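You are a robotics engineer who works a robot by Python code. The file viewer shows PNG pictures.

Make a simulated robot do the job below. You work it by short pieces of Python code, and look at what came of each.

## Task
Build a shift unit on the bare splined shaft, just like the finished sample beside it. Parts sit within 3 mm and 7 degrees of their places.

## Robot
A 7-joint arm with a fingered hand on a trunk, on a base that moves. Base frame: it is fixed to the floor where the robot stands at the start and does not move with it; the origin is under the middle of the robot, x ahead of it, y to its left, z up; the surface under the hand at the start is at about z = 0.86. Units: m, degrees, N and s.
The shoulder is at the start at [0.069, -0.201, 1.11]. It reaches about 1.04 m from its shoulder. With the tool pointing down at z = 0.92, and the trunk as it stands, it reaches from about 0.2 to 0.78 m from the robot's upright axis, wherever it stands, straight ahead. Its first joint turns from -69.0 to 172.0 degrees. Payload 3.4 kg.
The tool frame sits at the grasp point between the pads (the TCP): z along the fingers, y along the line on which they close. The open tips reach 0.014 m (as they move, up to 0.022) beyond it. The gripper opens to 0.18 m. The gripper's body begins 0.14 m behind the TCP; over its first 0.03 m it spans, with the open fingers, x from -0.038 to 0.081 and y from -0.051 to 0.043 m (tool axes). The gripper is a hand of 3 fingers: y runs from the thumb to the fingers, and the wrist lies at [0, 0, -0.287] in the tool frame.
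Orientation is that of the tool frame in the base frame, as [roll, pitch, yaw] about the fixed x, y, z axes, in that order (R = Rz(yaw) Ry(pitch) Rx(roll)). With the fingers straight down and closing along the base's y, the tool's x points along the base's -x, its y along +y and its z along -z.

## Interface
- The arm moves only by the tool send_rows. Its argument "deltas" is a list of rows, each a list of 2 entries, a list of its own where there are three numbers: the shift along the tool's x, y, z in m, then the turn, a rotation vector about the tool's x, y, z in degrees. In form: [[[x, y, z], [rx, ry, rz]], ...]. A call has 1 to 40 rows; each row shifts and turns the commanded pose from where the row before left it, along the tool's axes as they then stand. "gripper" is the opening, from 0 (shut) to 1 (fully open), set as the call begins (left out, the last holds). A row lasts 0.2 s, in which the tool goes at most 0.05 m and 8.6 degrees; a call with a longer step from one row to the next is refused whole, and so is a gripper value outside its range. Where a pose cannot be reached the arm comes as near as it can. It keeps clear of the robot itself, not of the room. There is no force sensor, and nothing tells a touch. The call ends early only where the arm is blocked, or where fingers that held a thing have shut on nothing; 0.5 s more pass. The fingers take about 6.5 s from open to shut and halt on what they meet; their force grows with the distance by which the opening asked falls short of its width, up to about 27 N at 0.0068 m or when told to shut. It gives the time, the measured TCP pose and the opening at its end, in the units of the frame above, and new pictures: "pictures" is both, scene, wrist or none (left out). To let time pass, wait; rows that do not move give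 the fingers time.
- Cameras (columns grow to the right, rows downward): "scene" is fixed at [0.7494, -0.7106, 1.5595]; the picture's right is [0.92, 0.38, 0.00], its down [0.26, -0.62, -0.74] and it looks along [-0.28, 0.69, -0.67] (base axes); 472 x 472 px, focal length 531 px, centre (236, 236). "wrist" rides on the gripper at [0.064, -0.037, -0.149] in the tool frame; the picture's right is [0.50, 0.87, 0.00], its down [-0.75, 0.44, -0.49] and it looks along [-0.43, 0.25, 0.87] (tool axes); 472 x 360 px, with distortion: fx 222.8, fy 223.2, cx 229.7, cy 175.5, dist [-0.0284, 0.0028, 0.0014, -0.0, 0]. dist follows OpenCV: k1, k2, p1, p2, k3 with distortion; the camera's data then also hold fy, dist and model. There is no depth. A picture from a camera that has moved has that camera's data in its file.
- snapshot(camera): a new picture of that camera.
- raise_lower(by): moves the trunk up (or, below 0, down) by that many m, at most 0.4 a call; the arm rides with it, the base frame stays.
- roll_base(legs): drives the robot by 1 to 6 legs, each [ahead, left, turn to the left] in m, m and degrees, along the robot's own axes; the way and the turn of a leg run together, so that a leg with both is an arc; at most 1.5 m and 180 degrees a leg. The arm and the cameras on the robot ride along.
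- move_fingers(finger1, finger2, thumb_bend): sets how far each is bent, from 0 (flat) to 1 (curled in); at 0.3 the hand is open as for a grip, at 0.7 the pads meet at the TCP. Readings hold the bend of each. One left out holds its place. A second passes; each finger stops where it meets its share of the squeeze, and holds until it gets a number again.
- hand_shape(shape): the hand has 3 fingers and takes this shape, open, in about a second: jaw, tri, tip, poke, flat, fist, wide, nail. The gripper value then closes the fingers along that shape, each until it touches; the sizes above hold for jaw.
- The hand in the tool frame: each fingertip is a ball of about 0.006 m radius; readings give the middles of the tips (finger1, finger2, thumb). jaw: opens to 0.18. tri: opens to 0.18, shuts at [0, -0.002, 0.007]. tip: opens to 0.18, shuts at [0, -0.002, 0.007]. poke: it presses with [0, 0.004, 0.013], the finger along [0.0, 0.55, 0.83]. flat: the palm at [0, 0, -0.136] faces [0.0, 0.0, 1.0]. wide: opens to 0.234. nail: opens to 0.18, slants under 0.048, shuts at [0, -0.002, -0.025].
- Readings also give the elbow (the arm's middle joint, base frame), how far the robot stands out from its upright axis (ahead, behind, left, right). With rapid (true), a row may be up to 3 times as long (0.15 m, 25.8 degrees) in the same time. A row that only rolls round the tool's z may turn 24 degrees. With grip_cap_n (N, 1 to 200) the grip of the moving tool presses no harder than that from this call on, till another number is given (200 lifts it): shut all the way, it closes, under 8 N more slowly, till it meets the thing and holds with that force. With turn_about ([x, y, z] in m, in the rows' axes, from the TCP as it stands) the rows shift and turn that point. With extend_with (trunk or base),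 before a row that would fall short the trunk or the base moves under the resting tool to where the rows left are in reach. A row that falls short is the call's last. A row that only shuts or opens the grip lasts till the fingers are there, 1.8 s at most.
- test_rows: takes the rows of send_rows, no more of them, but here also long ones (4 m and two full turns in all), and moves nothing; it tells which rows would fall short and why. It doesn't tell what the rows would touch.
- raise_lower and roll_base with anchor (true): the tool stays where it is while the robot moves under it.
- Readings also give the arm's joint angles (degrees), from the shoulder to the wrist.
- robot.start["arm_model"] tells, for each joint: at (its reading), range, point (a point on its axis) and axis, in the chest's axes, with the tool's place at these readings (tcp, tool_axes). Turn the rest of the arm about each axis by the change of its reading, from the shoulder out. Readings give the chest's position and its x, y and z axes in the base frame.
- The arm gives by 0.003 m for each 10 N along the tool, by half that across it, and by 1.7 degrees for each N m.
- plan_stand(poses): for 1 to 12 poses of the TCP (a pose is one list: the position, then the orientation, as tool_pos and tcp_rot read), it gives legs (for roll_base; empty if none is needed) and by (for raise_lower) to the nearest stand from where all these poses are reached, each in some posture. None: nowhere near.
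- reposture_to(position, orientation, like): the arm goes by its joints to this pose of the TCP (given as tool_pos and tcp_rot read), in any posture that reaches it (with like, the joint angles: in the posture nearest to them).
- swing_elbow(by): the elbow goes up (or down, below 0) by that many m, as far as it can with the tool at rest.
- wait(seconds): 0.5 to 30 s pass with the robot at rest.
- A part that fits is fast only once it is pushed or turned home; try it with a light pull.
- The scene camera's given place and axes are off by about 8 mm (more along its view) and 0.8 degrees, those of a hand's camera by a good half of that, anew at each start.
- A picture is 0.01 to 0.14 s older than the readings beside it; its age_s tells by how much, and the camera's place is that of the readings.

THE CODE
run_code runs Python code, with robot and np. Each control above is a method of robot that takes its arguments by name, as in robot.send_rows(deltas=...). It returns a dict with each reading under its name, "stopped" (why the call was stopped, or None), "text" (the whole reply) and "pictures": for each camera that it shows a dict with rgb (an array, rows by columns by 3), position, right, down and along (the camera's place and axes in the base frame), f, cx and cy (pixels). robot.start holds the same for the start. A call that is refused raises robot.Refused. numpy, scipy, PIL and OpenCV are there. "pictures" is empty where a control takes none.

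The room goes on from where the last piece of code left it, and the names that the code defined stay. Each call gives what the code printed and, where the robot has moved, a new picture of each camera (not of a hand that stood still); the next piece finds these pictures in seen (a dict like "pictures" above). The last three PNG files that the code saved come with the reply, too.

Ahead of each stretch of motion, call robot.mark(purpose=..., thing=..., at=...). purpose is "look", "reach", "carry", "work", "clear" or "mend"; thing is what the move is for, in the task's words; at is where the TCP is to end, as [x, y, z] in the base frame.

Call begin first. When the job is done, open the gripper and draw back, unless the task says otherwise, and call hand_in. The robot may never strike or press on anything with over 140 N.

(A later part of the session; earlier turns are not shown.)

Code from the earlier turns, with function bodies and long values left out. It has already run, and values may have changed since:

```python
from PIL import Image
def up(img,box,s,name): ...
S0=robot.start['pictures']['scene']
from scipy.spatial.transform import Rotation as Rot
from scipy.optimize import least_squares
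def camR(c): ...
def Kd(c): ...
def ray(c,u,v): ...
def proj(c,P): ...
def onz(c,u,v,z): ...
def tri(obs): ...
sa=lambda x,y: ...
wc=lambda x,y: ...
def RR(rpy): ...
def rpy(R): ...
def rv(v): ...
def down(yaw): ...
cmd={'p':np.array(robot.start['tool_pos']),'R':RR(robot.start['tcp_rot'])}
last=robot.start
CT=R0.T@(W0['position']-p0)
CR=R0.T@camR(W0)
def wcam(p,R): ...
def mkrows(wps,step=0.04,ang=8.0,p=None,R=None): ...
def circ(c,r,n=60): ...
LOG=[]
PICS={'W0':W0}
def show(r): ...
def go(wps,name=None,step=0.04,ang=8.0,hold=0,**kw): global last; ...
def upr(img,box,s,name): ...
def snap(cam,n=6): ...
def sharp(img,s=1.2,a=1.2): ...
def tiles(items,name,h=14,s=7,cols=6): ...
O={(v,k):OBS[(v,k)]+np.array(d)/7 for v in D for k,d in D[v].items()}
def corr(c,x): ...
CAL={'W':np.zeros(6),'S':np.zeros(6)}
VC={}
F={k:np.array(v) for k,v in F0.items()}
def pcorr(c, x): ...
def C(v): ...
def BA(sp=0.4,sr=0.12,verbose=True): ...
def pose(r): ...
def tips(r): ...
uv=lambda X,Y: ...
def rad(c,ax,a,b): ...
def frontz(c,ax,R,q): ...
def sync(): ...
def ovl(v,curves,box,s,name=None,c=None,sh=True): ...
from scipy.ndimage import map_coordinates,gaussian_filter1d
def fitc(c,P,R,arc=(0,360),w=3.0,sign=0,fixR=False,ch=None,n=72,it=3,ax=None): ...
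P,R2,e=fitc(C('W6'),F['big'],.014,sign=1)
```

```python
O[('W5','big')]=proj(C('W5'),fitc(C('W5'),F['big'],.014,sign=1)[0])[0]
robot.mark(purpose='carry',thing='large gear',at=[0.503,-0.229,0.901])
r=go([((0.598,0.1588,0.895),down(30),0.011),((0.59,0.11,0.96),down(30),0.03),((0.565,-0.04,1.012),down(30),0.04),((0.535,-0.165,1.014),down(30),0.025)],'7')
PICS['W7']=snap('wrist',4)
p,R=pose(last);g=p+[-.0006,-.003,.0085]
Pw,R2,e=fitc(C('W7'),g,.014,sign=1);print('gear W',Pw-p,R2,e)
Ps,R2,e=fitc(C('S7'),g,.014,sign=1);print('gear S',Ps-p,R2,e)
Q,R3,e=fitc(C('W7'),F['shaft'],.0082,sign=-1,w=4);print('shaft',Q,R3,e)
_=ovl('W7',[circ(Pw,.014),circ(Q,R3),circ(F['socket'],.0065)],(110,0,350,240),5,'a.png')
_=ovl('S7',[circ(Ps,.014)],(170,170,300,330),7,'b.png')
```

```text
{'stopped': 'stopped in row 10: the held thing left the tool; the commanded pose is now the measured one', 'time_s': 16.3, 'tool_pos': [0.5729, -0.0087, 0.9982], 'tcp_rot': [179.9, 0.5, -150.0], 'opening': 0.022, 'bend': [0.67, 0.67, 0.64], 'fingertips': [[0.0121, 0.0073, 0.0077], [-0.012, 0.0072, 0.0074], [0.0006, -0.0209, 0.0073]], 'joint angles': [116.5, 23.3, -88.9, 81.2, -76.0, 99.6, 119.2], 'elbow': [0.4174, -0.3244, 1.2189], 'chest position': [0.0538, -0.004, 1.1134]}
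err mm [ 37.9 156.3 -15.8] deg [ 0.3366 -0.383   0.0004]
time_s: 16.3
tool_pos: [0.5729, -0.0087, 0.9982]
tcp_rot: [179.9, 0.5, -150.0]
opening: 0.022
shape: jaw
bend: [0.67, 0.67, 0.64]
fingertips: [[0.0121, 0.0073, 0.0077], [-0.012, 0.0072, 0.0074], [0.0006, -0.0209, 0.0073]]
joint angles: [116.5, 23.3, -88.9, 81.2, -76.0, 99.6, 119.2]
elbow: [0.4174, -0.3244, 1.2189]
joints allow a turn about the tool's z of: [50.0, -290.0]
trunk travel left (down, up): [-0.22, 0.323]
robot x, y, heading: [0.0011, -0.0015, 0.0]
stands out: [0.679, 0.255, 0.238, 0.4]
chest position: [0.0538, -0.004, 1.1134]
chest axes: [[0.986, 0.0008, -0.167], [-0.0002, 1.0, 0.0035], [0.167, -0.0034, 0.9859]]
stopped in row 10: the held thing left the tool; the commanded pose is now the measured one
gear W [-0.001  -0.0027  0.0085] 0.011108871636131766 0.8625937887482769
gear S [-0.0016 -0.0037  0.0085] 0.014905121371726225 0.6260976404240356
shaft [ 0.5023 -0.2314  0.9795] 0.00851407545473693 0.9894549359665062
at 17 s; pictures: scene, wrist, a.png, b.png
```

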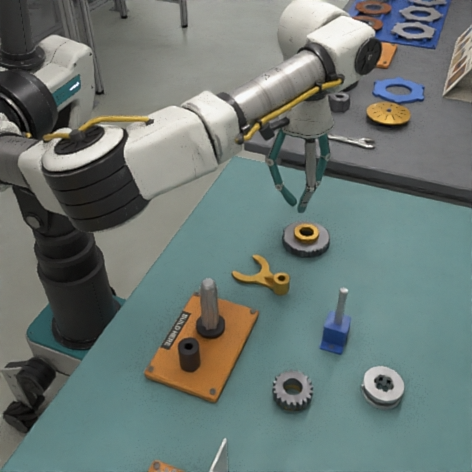

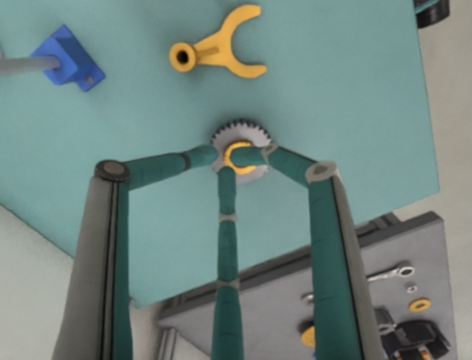

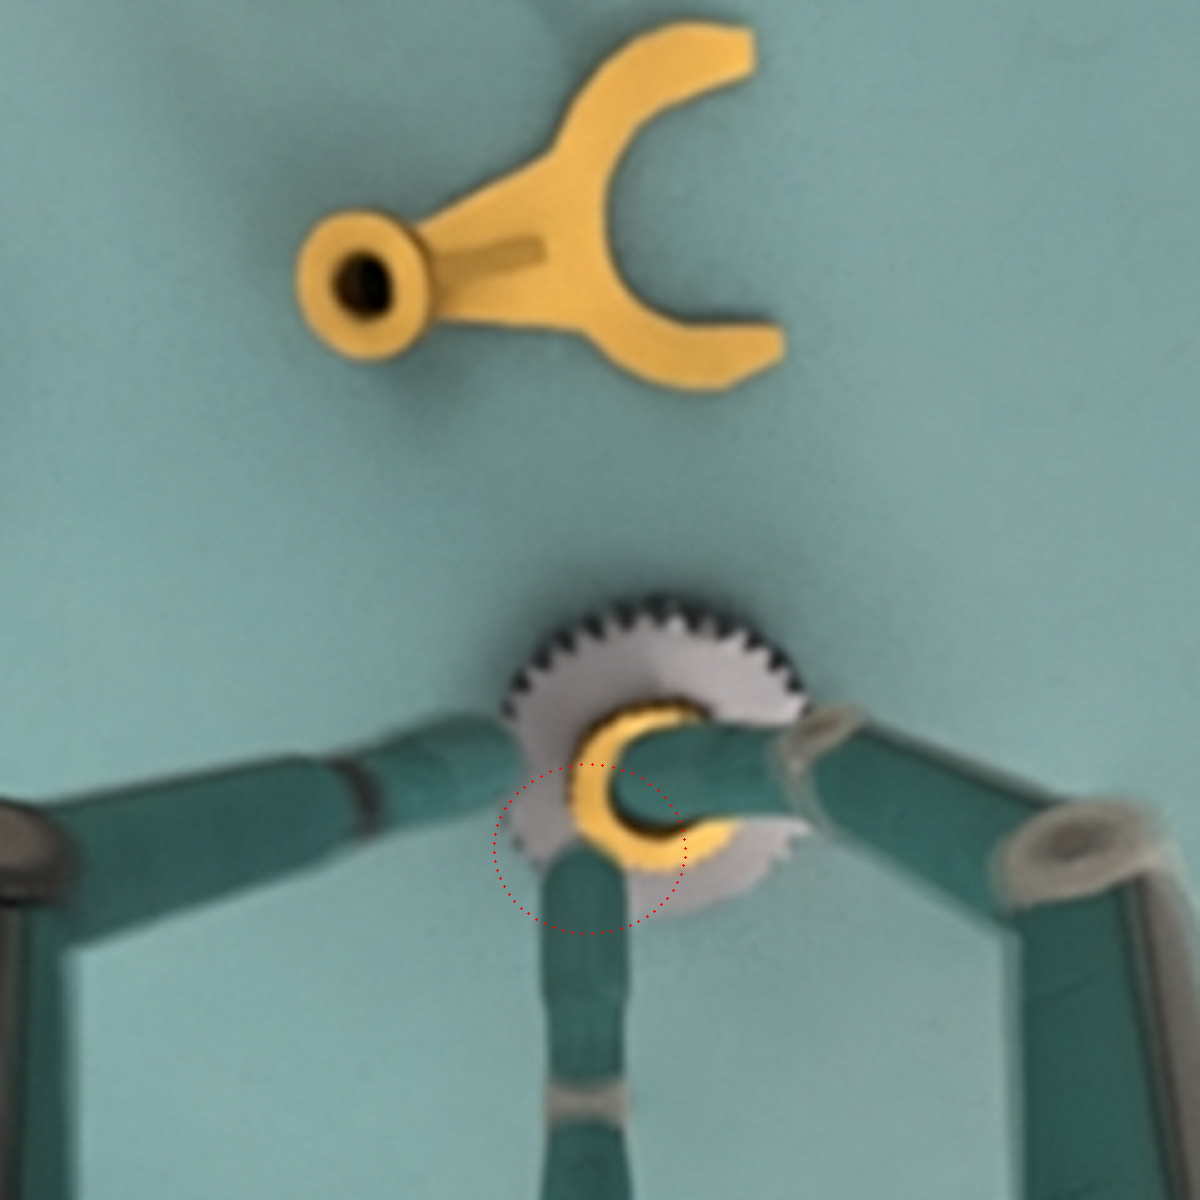

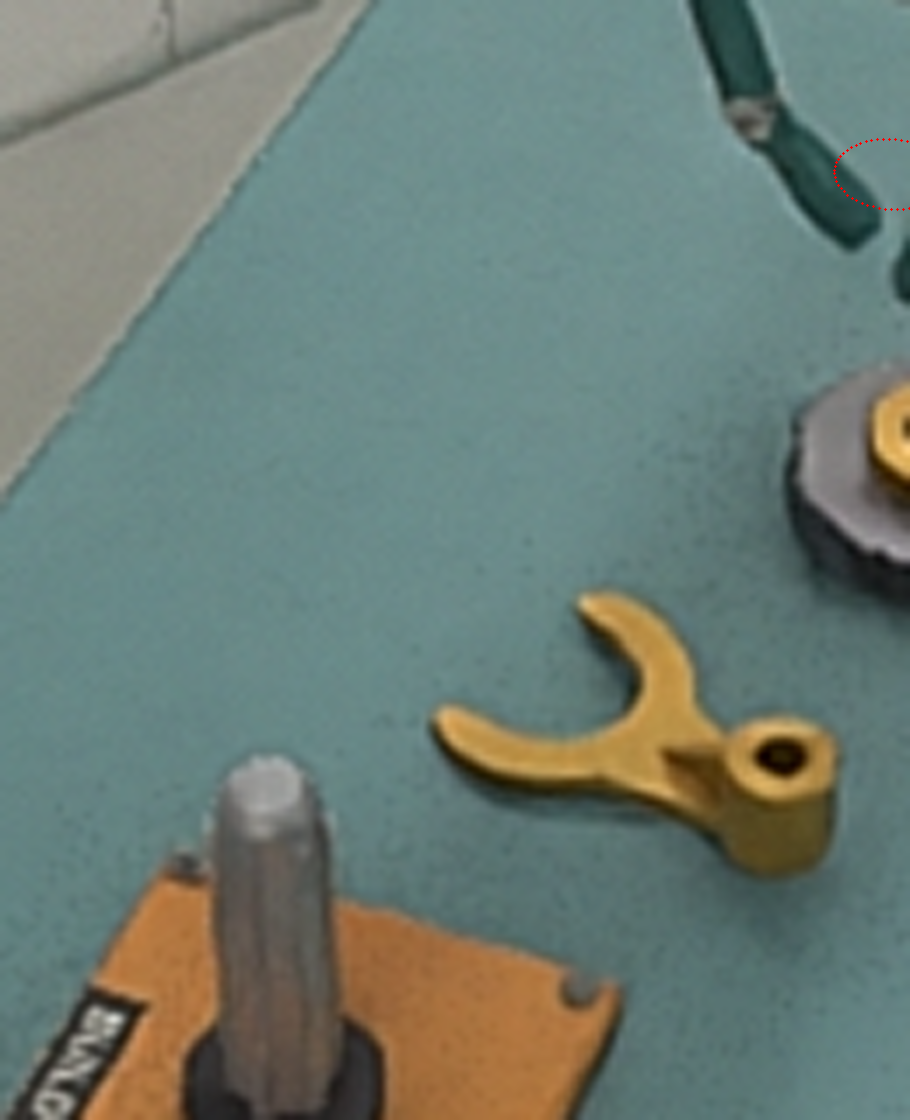

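```python
sync()
P,R2,e=fitc(C('W7'),F['boss'],.0065,sign=1,w=3);print(P,R2,e);O[('W7','boss')]=proj(C('W7'),P)[0]
BA()
r6=[l for l in LOG if l[0]=='6'][0][3]
def ball(c,P,r=.006):
    t=np.linspace(0,2*np.pi,24);d=P-c['position'];d/=np.linalg.norm(d);a=np.cross(d,[0.3,0.1,1]);a/=np.linalg.norm(a);b=np.cross(d,a)
    return P+r*(np.outer(np.cos(t),a)+np.outer(np.sin(t),b))
Pw=fitc(C('W6'),F['big'],.014,sign=1)[0];Ps=fitc(C('S6'),F['big'],.014,sign=1)[0];print(Pw,Ps)
b,e=tri([(C('W6'),*proj(C('W6'),Pw)[0]),(C('S6'),*proj(C('S6'),Ps)[0])]);print(b,e,tips(r6))
def bigm(b): return [circ(b,.024),circ(b,.014),circ(b-[0,0,.01],.0455),circ(b-[0,0,.026],.0455)]
A=ovl('S6',bigm(b)+[ball(C('S6'),t) for t in tips(r6)],(290,170,370,230),12)
B=ovl('S0',bigm(F['big']),(290,180,370,230),12)
Image.fromarray(np.vstack([A,B])).save('a.png')
_=ovl('W6',bigm(b)+[ball(C('W6'),t) for t in tips(r6)],(110,70,350,270),5,'b.png')
_=ovl('S7',[ball(C('S7'),t) for t in tips(last)],(255,120,345,265),8,'c.png')
```

```text
[ 0.578  -0.0964  0.8849] 0.006365234539924656 0.18141495585206774
W [ 2.2749 -3.7095 -6.7862 -0.1209  0.0362  0.5677] [1.0722 1.2379 1.3734 0.1564 0.1171 0.1857] 
S [ 0.8934  2.2912 -4.6125  0.1218 -0.1782  0.5643] [3.2468 3.008  2.2769 0.2176 0.1989 0.2018]
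rms 0.16686559958398006
W0 [-0.0254 -0.174   0.098  -0.0597 -0.0373 -0.0379]
W1 [-0.0058  0.2639 -0.0371  0.0451 -0.0453  0.1345]
W2 [ 0.0353 -0.1114 -0.0247 -0.0772  0.0362 -0.0349]
W3 [-0.0336  0.2352  0.0681  0.0157  0.0022  0.0005]
W4 [ 0.176  -0.0402  0.0281  0.0006  0.002  -0.0006]
W5 [-0.0062 -0.2125 -0.1005  0.0033 -0.0001 -0.0001]
W7 [-0.1468  0.0595 -0.0292  0.0144  0.0255 -0.0196]
big [0.5974 0.1588 0.8829] [1.2129 1.6793 2.9078]
boss [ 0.5769 -0.0958  0.8862] [0.991  0.9696 2.0725]
rod [ 0.693  -0.1601  0.9689] [1.0835 1.3456 1.7059]
s1 [ 0.4506 -0.3377  0.8745] [1.0753 0.9119 1.6559]
s2 [ 0.5538 -0.3378  0.8744] [1.0553 1.0328 1.3905]
s3 [ 0.5537 -0.1745  0.8742] [0.9564 1.081  2.024 ]
s4 [ 0.4507 -0.1752  0.8752] [0.8963 0.9908 2.1235]
shaft [ 0.5021 -0.231   0.9797] [0.8446 0.9694 1.771 ]
sleeve [ 0.7813 -0.2341  0.8793] [1.2387 1.4606 1.6991]
small [ 0.6605 -0.292   0.8836] [1.1016 1.211  1.5735]
socket [ 0.5024 -0.306   0.9174] [0.9685 0.9504 1.6161]
t1 [ 0.53   -0.6269  0.8759] [2.0817 1.3763 1.4634]
t4 [ 0.5305 -0.4648  0.8747] [1.2835 1.0278 1.2356]
trod [ 0.5818 -0.5955  0.994 ] [1.566  1.2821 1.2107]
tshaft [ 0.5833 -0.5201  0.9781] [1.5035 1.2065 1.2107]
[0.5966 0.1565 0.8829] [0.5968 0.1591 0.8829]
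[0.5967 0.1562 0.8846] [array([-0.4,  0.9]), array([-0.3,  0.2])] [[0.5479 0.1601 0.8665]
 [0.6201 0.2014 0.8661]
 [0.6216 0.1192 0.8667]]
at 17 s; pictures: a.png, b.png, c.png
```

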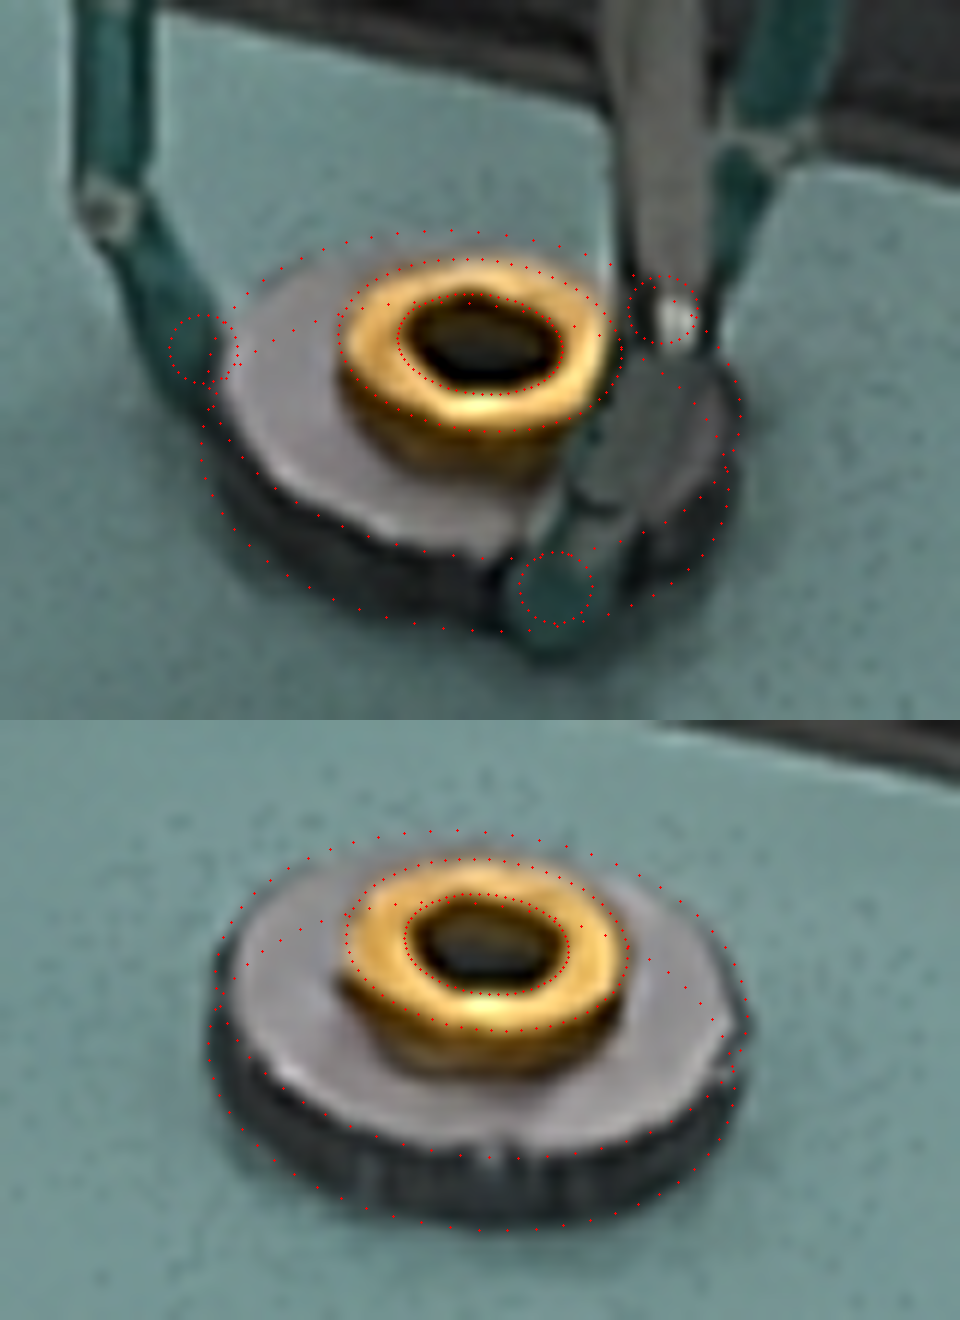

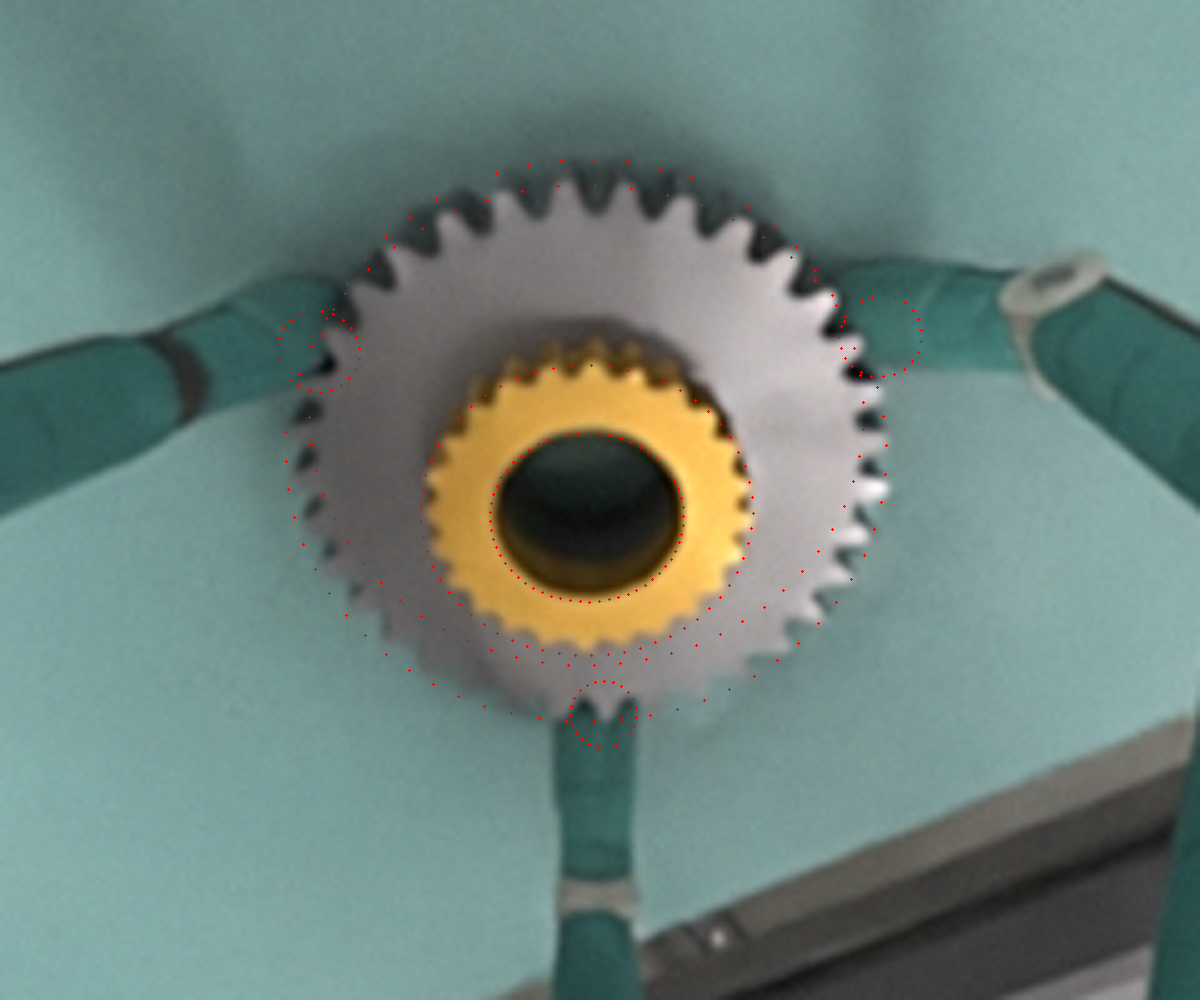

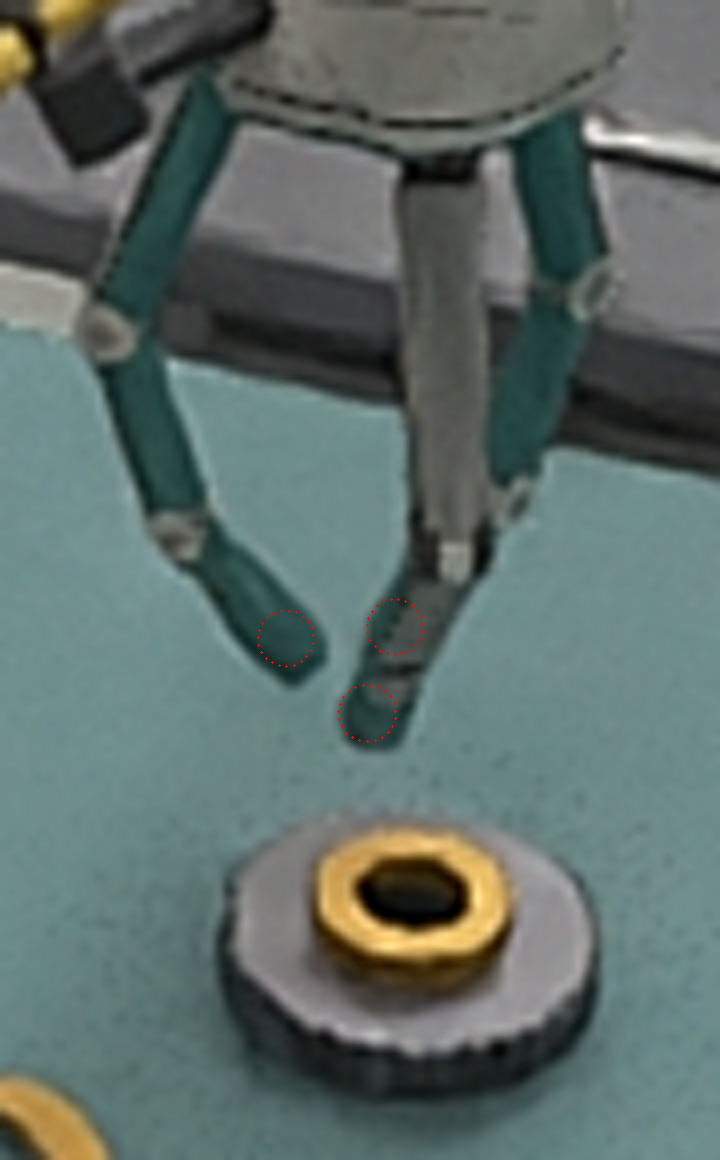

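```python
PICS['Ss']=S0
r1=LOG[0][3];r2=LOG[1][3]
A=ovl('Ss',[ball(C('Ss'),t,.0065) for t in tips(robot.start)],(0,70,170,250),6,'a.png')
A=ovl('S1',[ball(C('S1'),t,.0065) for t in tips(r1)],(20,370,160,472),8,'b.png')
A=ovl('W1',[ball(C('W1'),t,.0065) for t in tips(r1)],(20,70,430,340),3,'c.png')
```

```text
at 17 s; pictures: a.png, b.png, c.png
```

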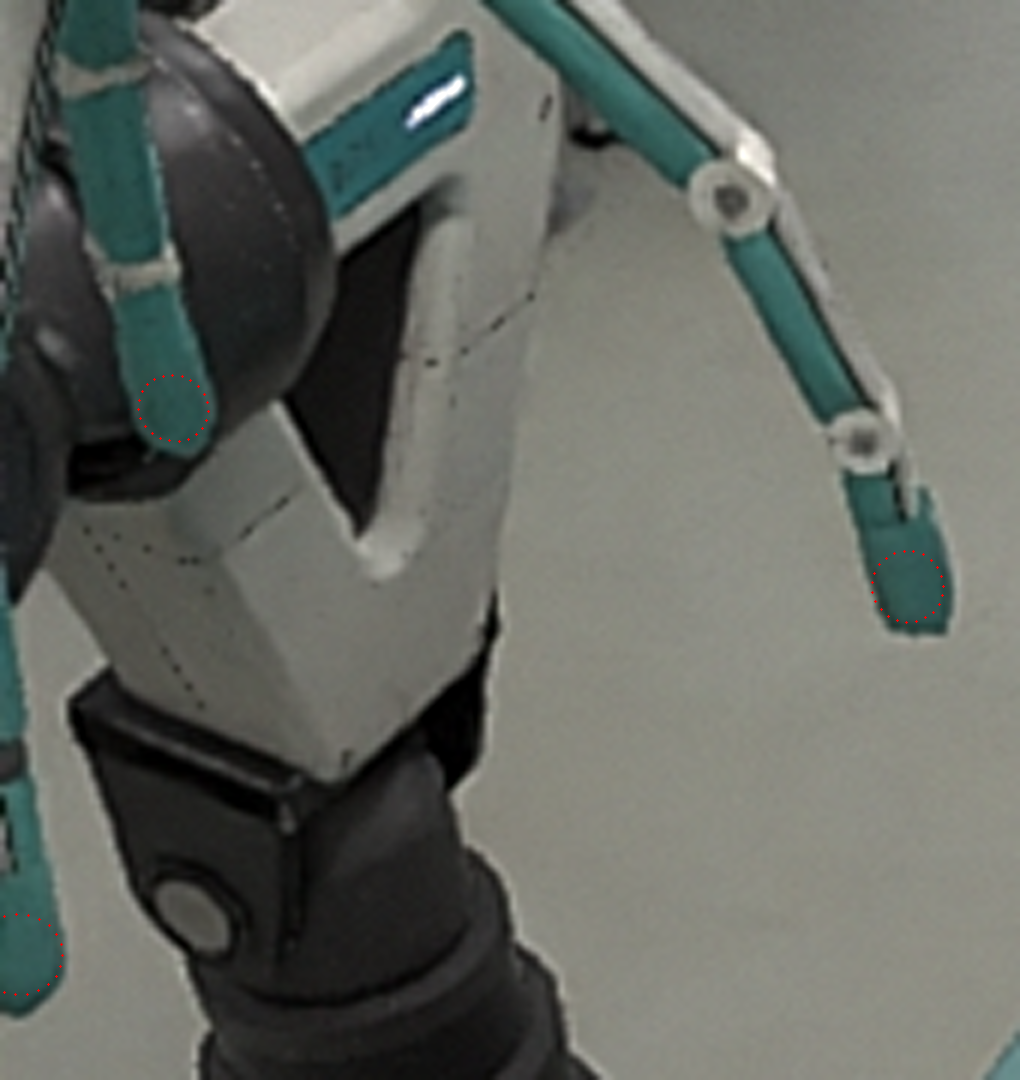

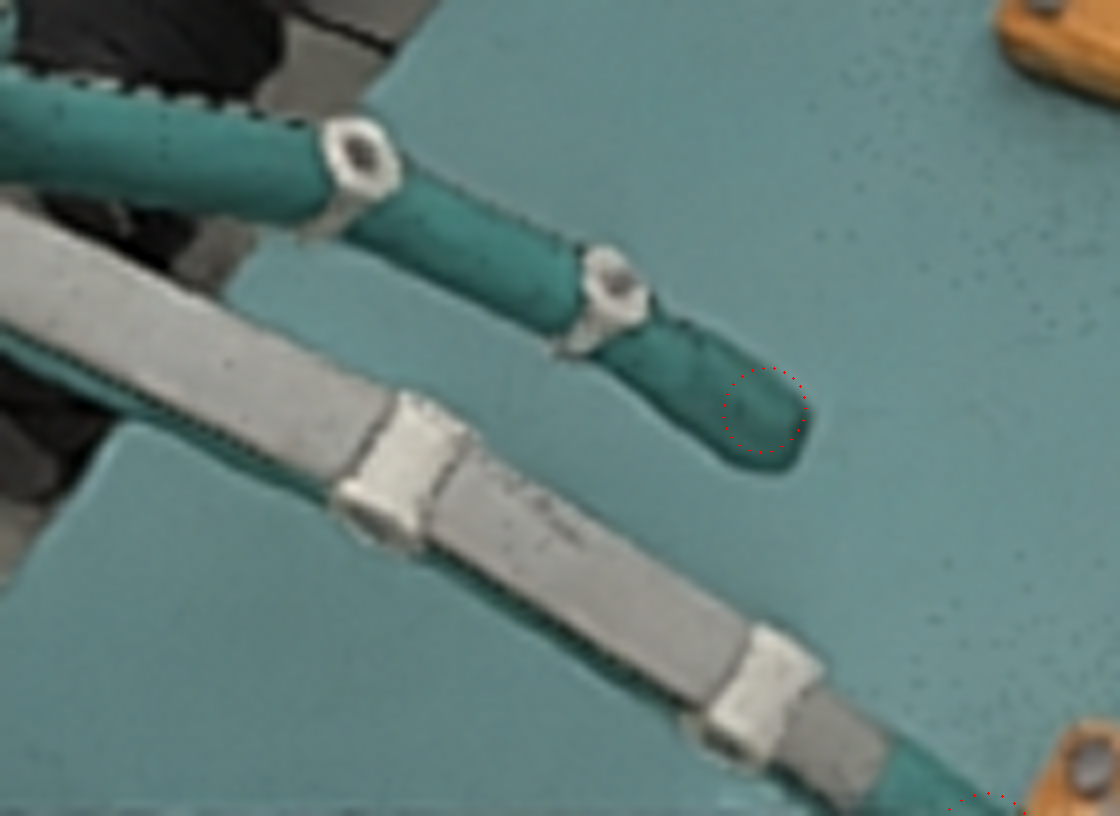

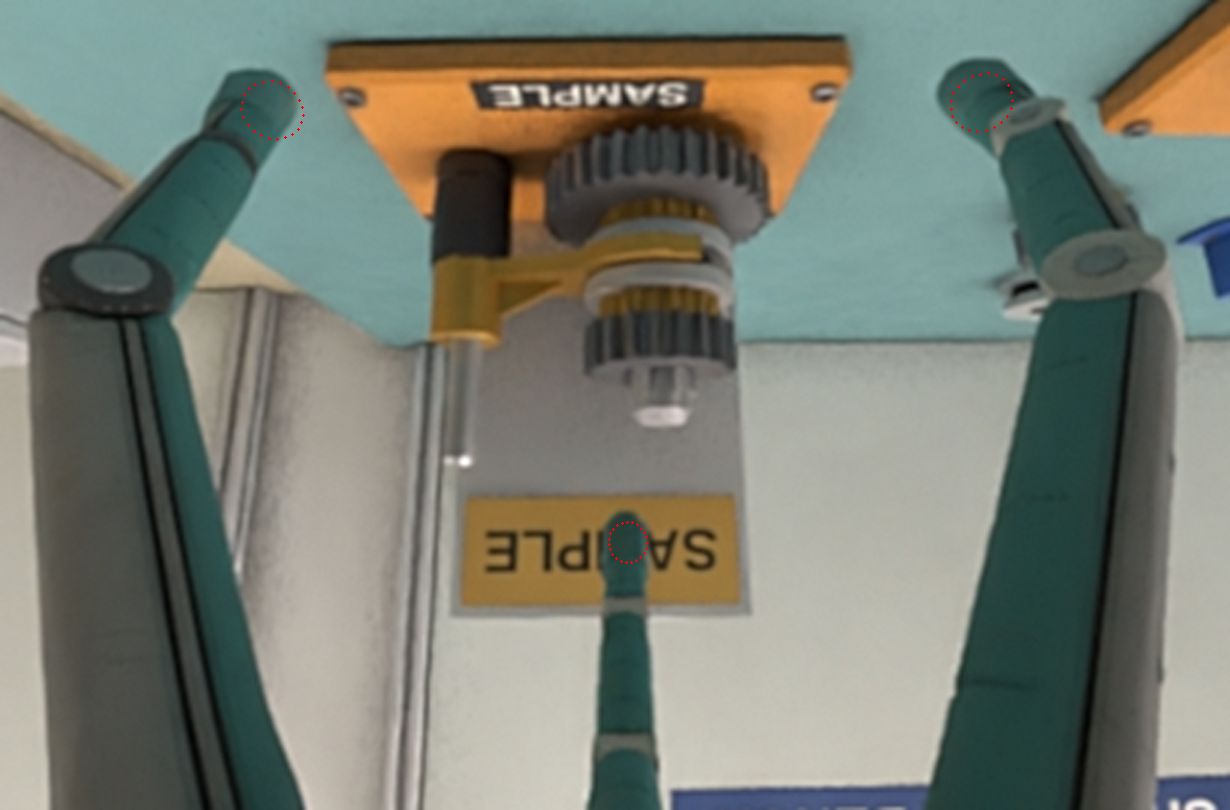

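```python
E=np.array([[np.cos(a),np.sin(a),0] for a in np.radians([30,150,270])]);Lt=np.cross([0,0,1],E)
topen=E*0.096+[0,0,.007]
# (pose view, camera, tool point, pixel, sigma)
TO=[('W0','S',topen[0],(174/6,70+412/6),.8),('W0','S',topen[1],(911/6,70+592/6),.8),('W0','S',topen[2],(17/6,70+962/6),1),
('W1','S',topen[0],(20+762/8,370+420/8),.7),
('W1','W',topen[2],(20+263/3,70+101/3),1),('W1','W',topen[0],(20+976/3,70+94/3),1),('W1','W',topen[1],(20+626/3,70+536/3),.8),
('W2','S',topen[0],(244.45+1/8,237.65+17/8),.6),('W2','S',topen[1],(321.33+4/8,302.52+22/8),.6),('W2','S',topen[2],(198.92-1,316.17+22/8),.7),
('W7','S',E[0]*.014+[0,0,.007],(255+289/8,120+650/8),.6)]
JO=[('W1','W',2,0,(57.0,159.7),1),('W1','W',0,0,(386.7,156.7),1),('W1','W',0,1,(363,108.3),.7),
('W0','S',1,0,(121.8,103.2),.35),('W0','S',1,1,(143.7,143.7),.35),('W1','S',0,0,(20+361/8,370+155/8),.35),('W1','S',0,1,(20+617/8,370+283/8),.35),
('W2','S',1,0,(170+843/6,170+530/6),.4),('W2','S',1,1,(170+900/6,170+708/6),.4)]
JP=np.array([80,-65,9,93,-20,8.])
def tpose(c):
    R=camR(c)@CR.T;return c['position']-R@CT,R
LEVEL=[['s1','s2','s3','s4','t1','t4'],['shaft','tshaft']]
def BA(sp=0.4,sr=0.12,verbose=True):
    global JP
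    ks=sorted({k for v,k in O});vs=sorted({v for v,k in O if v[0]=='W'}|{t[0] for t in TO})
    def unpack(x):
        return x[:6],x[6:12],x[12:18],{v:x[18+6*i:24+6*i] for i,v in enumerate(vs)},{k:x[18+6*len(vs)+3*i:][:3]*1e-3 for i,k in enumerate(ks)}
    def res(x):
        w,s,jp,vc,P=unpack(x);pc={v:pcorr(PICS[v],vc[v]) for v in vs};cams={v:corr(pc[v],w) for v in vs}
        sc=corr(PICS['S0'],s)
        r=[(proj(cams.get(v,sc),P[k])[0]-uv)/0.3 for (v,k),uv in O.items()]
        for v,cn,t,uv,sg in TO:
            p,R=tpose(pc[v]);r.append((proj(sc if cn=='S' else cams[v],p+R@t)[0]-uv)/sg)
        for v,cn,f,j,uv,sg in JO:
            p,R=tpose(pc[v]);c=sc if cn=='S' else cams[v];a=jp[3*j:3*j+3]*1e-3
            sd=np.sign((c['position']-p)@R@Lt[f]);r.append((proj(c,p+R@(E[f]*a[0]+[0,0,a[1]]+sd*a[2]*Lt[f]))[0]-uv)/sg)
        for g in LEVEL:
            z=np.array([P[k][2] for k in g]);r.append((z-z.mean())/0.0004)
        r+=[w/[3,3,4,.4,.4,.4],s/[6,6,10,.6,.6,.6]]+[vc[v]/([sp]*3+[sr]*3) for v in vs]
        return np.concatenate(r)
    x0=np.concatenate([CAL['W'],CAL['S'],JP]+[VC.get(v,np.zeros(6)) for v in vs]+[F[k]*1e3 for k in ks])
    s=least_squares(res,x0,loss='soft_l1',f_scale=2);w,sc,JP,vc,P=unpack(s.x)
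    sd=np.sqrt(np.diag(np.linalg.inv(s.jac.T@s.jac)));sw,ss,_,_,sP=unpack(sd)
    CAL['W'],CAL['S']=w,sc;VC.update(vc);F.update(P)
    print('W',w,sw,'\nS',sc,ss,JP)
    e=s.fun[:2*len(O)].reshape(-1,2)*.3;print('rms',np.sqrt((e**2).mean()))
    for key,ee in zip(O,e):
        if np.abs(ee).max()>0.7:print(key,ee)
    if verbose:
        print(s.fun[2*len(O):2*(len(O)+len(TO)+len(JO))].round(1))
        for v in vs:print(v,vc[v].round(2))
        for k in ks:print(k,P[k],(sP[k]*1e3).round(1))
b2=onz(C('S7'),255+410/8,120+893/8,0.884);b2=fitc(C('S7'),b2,.014,sign=1,w=2)[0];F['big2']=b2;O[('S7','big2')]=proj(C('S7'),b2)[0]
Pw,R2,e=fitc(C('W7'),b2,.0235,sign=-1,ch=[1,0,-1],arc=[(215,350),(65,150)],fixR=True);print(b2,Pw,e);O[('W7','big2')]=proj(C('W7'),Pw)[0]
LEVEL.append(['big','big2','small'])
BA()
print(fitc(C('W6'),F['big'],.014,sign=1),fitc(C('S6'),F['big'],.014,sign=1))
```

```text
[0.5816 0.0406 0.884 ] [0.5805 0.0399 0.884 ] 0.16301161745858767
W [ 3.5163 -2.7026 -7.4408 -0.1196 -0.0055  0.5154] [0.3457 0.4119 0.459  0.0945 0.0924 0.0831] 
S [ 0.2222  0.5852 -3.3668  0.1025 -0.1452  0.431 ] [1.3544 1.3221 1.0324 0.0962 0.0915 0.0852] [ 76.5938 -78.1572   7.3425  92.4986 -29.695    6.4419]
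rms 0.18422457038155998
('W0', 'tshaft') [-0.7189 -0.1218]
[ 0.2  0.5 -0.8  0.  -0.2 -0.1 -0.6  1.6  0.3  0.4 -2.4  0.4 -1.  -0.8 -0.1 -0.6 -1.5 -2.1  0.6 -1.9  0.4 -0.8  0.9  0.5  0.9  0.3 -0.2 -0.1 -0.7
 -0.1  0.6 -0.3  0.5 -0.4 -0.4  0.2  1.   0.8 -0.7  0.3]
W0 [ 0.13 -0.19  0.06 -0.05 -0.02  0.  ]
W1 [ 0.07  0.44  0.15  0.12 -0.11  0.15]
W2 [-0.48 -0.11 -0.18 -0.04  0.06 -0.02]
W3 [-0.06  0.19  0.05  0.01  0.    0.  ]
W4 [ 0.23 -0.08  0.02  0.    0.   -0.  ]
W5 [ 0.04 -0.27 -0.11  0.    0.    0.  ]
W7 [ 0.01  0.06 -0.    0.04 -0.01 -0.03]
big [0.5966 0.1594 0.8847] [0.4 0.5 0.9]
big2 [0.5804 0.0413 0.8848] [0.6 0.8 0.9]
boss [ 0.5766 -0.0949  0.8874] [0.5 0.5 0.9]
rod [ 0.6923 -0.1592  0.9705] [0.6 0.6 0.8]
s1 [ 0.4507 -0.3367  0.8758] [0.5 0.4 0.6]
s2 [ 0.5537 -0.3366  0.8758] [0.5 0.4 0.6]
s3 [ 0.5534 -0.1737  0.8759] [0.5 0.5 0.7]
s4 [ 0.4506 -0.1742  0.876 ] [0.5 0.5 0.7]
shaft [ 0.502  -0.2299  0.9802] [0.4 0.4 0.7]
sleeve [ 0.7807 -0.2328  0.881 ] [0.7 0.7 1. ]
small [ 0.6602 -0.2907  0.8849] [0.6 0.5 0.8]
socket [ 0.5024 -0.305   0.9185] [0.5 0.4 0.8]
t1 [ 0.5313 -0.6264  0.8761] [1.  0.8 0.7]
t4 [ 0.5306 -0.4635  0.876 ] [0.6 0.5 0.6]
trod [ 0.5822 -0.5943  0.9953] [1.1 0.7 0.7]
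tshaft [ 0.5833 -0.5188  0.9797] [1.  0.6 0.6]
(array([0.5957, 0.1572, 0.8847]), np.float64(0.013801384413456321), 0.11610167641725401) (array([0.5961, 0.1593, 0.8847]), np.float64(0.013822489967743433), 0.1702034007878622)
at 17 s; pictures: none, as the robot has not moved
```

```python
from scipy.spatial.transform import Slerp
def flow(wps,vmax=0.035,acc=0.008,v1=0.002,ang=7.0,smooth=0.012):
    """waypoints -> one waypoint a row, corners rounded, eased in and out"""
    P=np.array([cmd['p']]+[w[0] for w in wps],float);Rs=Rot.from_matrix(np.array([cmd['R']]+[w[1] for w in wps]))
    A=(Rs*Rs[0].inv()).as_rotvec(degrees=True)
    d=np.maximum(np.linalg.norm(np.diff(P,axis=0),axis=1),np.linalg.norm(np.diff(A,axis=0),axis=1)/ang*vmax)+1e-9
    s=np.r_[0,np.cumsum(d)];L=s[-1];N=600;ss=np.linspace(0,L,N)
    X=np.stack([np.interp(ss,s,c) for c in np.hstack([P,A]).T],1)
    Xp=np.vstack([2*X[0]-X[:0:-1],X,2*X[-1]-X[-2::-1]]);X=gaussian_filter1d(Xp,min(smooth/L*N,N/5),axis=0)[N-1:2*N-1]
    for n in range(1,80):
        i=np.arange(n);v=np.minimum(np.minimum(acc*(i+.7),v1+acc*(n-1-i)*np.minimum(1,(n-i)/4)),vmax)
        if v.sum()>=L:break
    t=np.cumsum(v)/v.sum()*L;Y=np.stack([np.interp(t,ss,c) for c in X.T],1)
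    return [(y[:3],rv(y[3:])@cmd['R'],0.05) for y in Y]
b=F['big2']
robot.mark(purpose='mend',thing='large gear',at=[b[0],b[1],0.876])
w=flow([((b[0],b[1],0.94),down(30)),((b[0],b[1],0.895),down(30))],vmax=0.009,acc=0.004);print(len(w))
r=go(w,'8',gripper=0.6)
P,R2,e=fitc(C('W8'),b,.014,sign=1);print(P,R2,e,P-pose(last)[0])
```

```text
16
{'stopped': None, 'time_s': 20.4, 'tool_pos': [0.5797, 0.0411, 0.8958], 'tcp_rot': [179.9, 0.3, -149.9], 'opening': 0.1069, 'bend': [0.46, 0.46, 0.46], 'fingertips': [[0.0516, 0.0303, 0.0071], [-0.0525, 0.0306, 0.0072], [-0.0004, -0.0599, 0.0067]], 'joint angles': [108.8, 17.6, -92.7, 80.2, -81.7, 91.4, 122.4], 'elbow': [0.44, -0.2889, 1.1693], 'chest position': [0.0535, -0.0029, 1.1132]}
err mm [-0.7493 -0.1601  0.8   ] deg [ 0.2368 -0.2096  0.1003]
[0.5792 0.0414 0.8848] 0.013714560445329496 0.12343514028235329 [-0.0005  0.0003 -0.011 ]
at 20 s; pictures: scene, wrist
```

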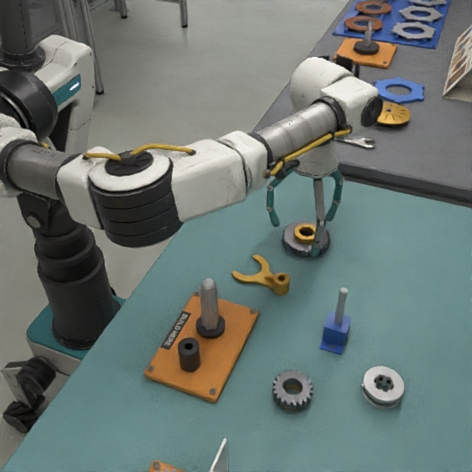

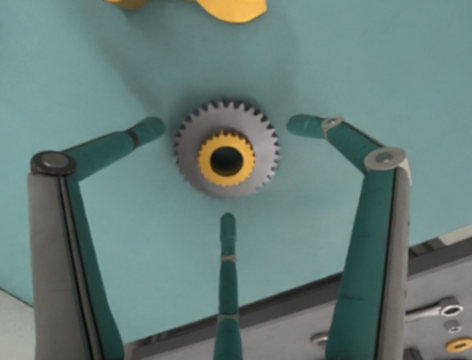

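```python
O[('W8','big2')]=proj(C('W8'),P)[0]
def intool(v,guess,R=.0138,sign=1,**k):
    p,Rm=tpose(PICS[v]);P,R2,e=fitc(C(v),p+Rm@np.array(guess),R,sign=sign,**k)
    return (Rm.T@(P-p)*1e3).round(2),round(R2*1e3,2),round(e,2),proj(C(v),P)[0].round(2)
r=go(flow([(cmd['p']+[-.0003,0,-.0198],down(30))],vmax=0.008,acc=0.004),'9')
print(intool('W9',[0,0,-.009]))
r=go([],'10',hold=1,gripper=0.0)
print(intool('W10',[0,0,-.009]))
r=go([],'11',hold=3)
print(intool('W11',[0,0,-.009]))
```

```text
{'stopped': None, 'time_s': 21.7, 'tool_pos': [0.5806, 0.043, 0.8758], 'tcp_rot': [179.9, 0.3, -149.9], 'opening': 0.1069, 'bend': [0.46, 0.46, 0.46], 'fingertips': [[0.0516, 0.0303, 0.0071], [-0.0525, 0.0306, 0.0072], [-0.0004, -0.0599, 0.0067]], 'joint angles': [107.2, 17.7, -93.5, 80.6, -82.9, 89.9, 122.7], 'elbow': [0.4421, -0.2877, 1.1576], 'chest position': [0.0536, -0.0028, 1.1132]}
err mm [0.4507 1.7399 0.6   ] deg [ 0.2368 -0.2096  0.1003]
(array([-0.58,  0.46, -9.  ]), np.float64(13.94), 0.15, array([226.3, 174. ]))
{'stopped': None, 'time_s': 23.4, 'tool_pos': [0.5808, 0.0425, 0.8754], 'tcp_rot': [179.8, 0.3, -150.0], 'opening': 0.0833, 'bend': [0.51, 0.51, 0.51], 'fingertips': [[0.0433, 0.025, 0.007], [-0.0425, 0.0253, 0.0073], [-0.0002, -0.0465, 0.0059]], 'joint angles': [107.1, 17.8, -93.4, 80.6, -82.9, 89.9, 122.7], 'elbow': [0.4418, -0.2874, 1.1596], 'chest position': [0.0537, -0.0031, 1.1132]}
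err mm [0.6507 1.2399 0.2   ] deg [ 0.3232 -0.1598  0.0005]
(array([-1.2 ,  1.79, -8.99]), np.float64(14.0), 0.12, array([227.44, 175.36]))
{'stopped': None, 'time_s': 24.1, 'tool_pos': [0.5808, 0.0425, 0.8754], 'tcp_rot': [179.9, 0.3, -150.0], 'opening': 0.0833, 'bend': [0.51, 0.51, 0.51], 'fingertips': [[0.0433, 0.025, 0.007], [-0.0425, 0.0253, 0.0073], [0.0005, -0.0479, 0.007]], 'joint angles': [107.1, 17.7, -93.4, 80.6, -82.9, 89.9, 122.7], 'elbow': [0.4418, -0.2874, 1.1596], 'chest position': [0.0538, -0.0032, 1.1132]}
err mm [0.6507 1.2399 0.2   ] deg [ 0.2366 -0.2098  0.0003]
(array([-1.2 ,  1.74, -8.99]), np.float64(14.01), 0.12, array([227.39, 175.36]))
at 24 s; pictures: scene, wrist
```

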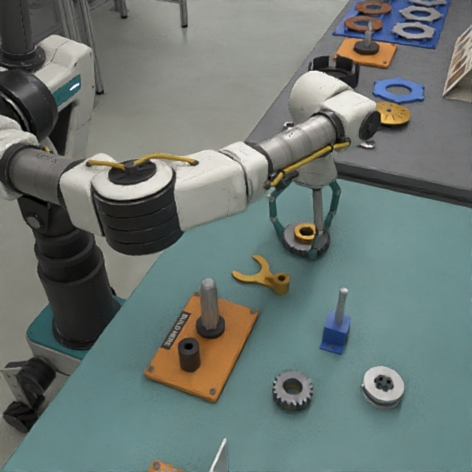

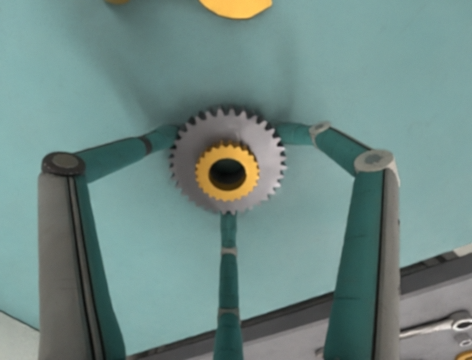

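```python
robot.mark(purpose='mend',thing='large gear',at=(cmd['p']+[0,0,.01]).tolist())
r=go(flow([(cmd['p']+[0,0,.010],down(30))],vmax=0.004,acc=0.003),'12')
print(intool('W12',[-.001,0.002,-.009]))
r=go([],'13',hold=5)
print(intool('W13',[-.001,0.002,-.009]))
Image.fromarray(np.vstack([np.hstack([ovl(v,[],(150,95,310,235),4) for v in vv]) for vv in (('W6','W11'),('W12','W13'))])).save('a.png')
Image.fromarray(np.hstack([ovl(v,[],(265,190,345,270),6) for v in ('S11','S12','S13')])).save('b.png')
```

```text
{'stopped': None, 'time_s': 25.5, 'tool_pos': [0.5809, 0.0422, 0.8867], 'tcp_rot': [-180.0, 0.4, -149.9], 'opening': 0.0832, 'bend': [0.51, 0.51, 0.51], 'fingertips': [[0.0433, 0.025, 0.007], [-0.0425, 0.0253, 0.0073], [0.0, -0.0469, 0.0071]], 'joint angles': [108.0, 17.7, -93.0, 80.5, -82.3, 90.8, 122.6], 'elbow': [0.4392, -0.2855, 1.1697], 'chest position': [0.0556, -0.0026, 1.1127]}
err mm [0.7507 0.9399 1.5   ] deg [ 0.2003 -0.3462  0.1   ]
(array([-0.82,  1.96, -9.  ]), np.float64(13.89), 0.11, array([227.9 , 175.13]))
{'stopped': None, 'time_s': 26.6, 'tool_pos': [0.581, 0.0421, 0.8864], 'tcp_rot': [-180.0, 0.4, -149.9], 'opening': 0.0832, 'bend': [0.51, 0.51, 0.51], 'fingertips': [[0.0433, 0.025, 0.007], [-0.0425, 0.0253, 0.0073], [0.0001, -0.0468, 0.0057]], 'joint angles': [108.0, 17.7, -93.0, 80.5, -82.4, 90.8, 122.6], 'elbow': [0.4392, -0.2855, 1.1697], 'chest position': [0.0558, -0.0026, 1.1127]}
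err mm [0.8507 0.8399 1.2   ] deg [ 0.2003 -0.3462  0.1   ]
(array([-0.9 ,  1.83, -9.  ]), np.float64(13.94), 0.09, array([227.71, 175.12]))
at 27 s; pictures: scene, wrist, a.png, b.png
```

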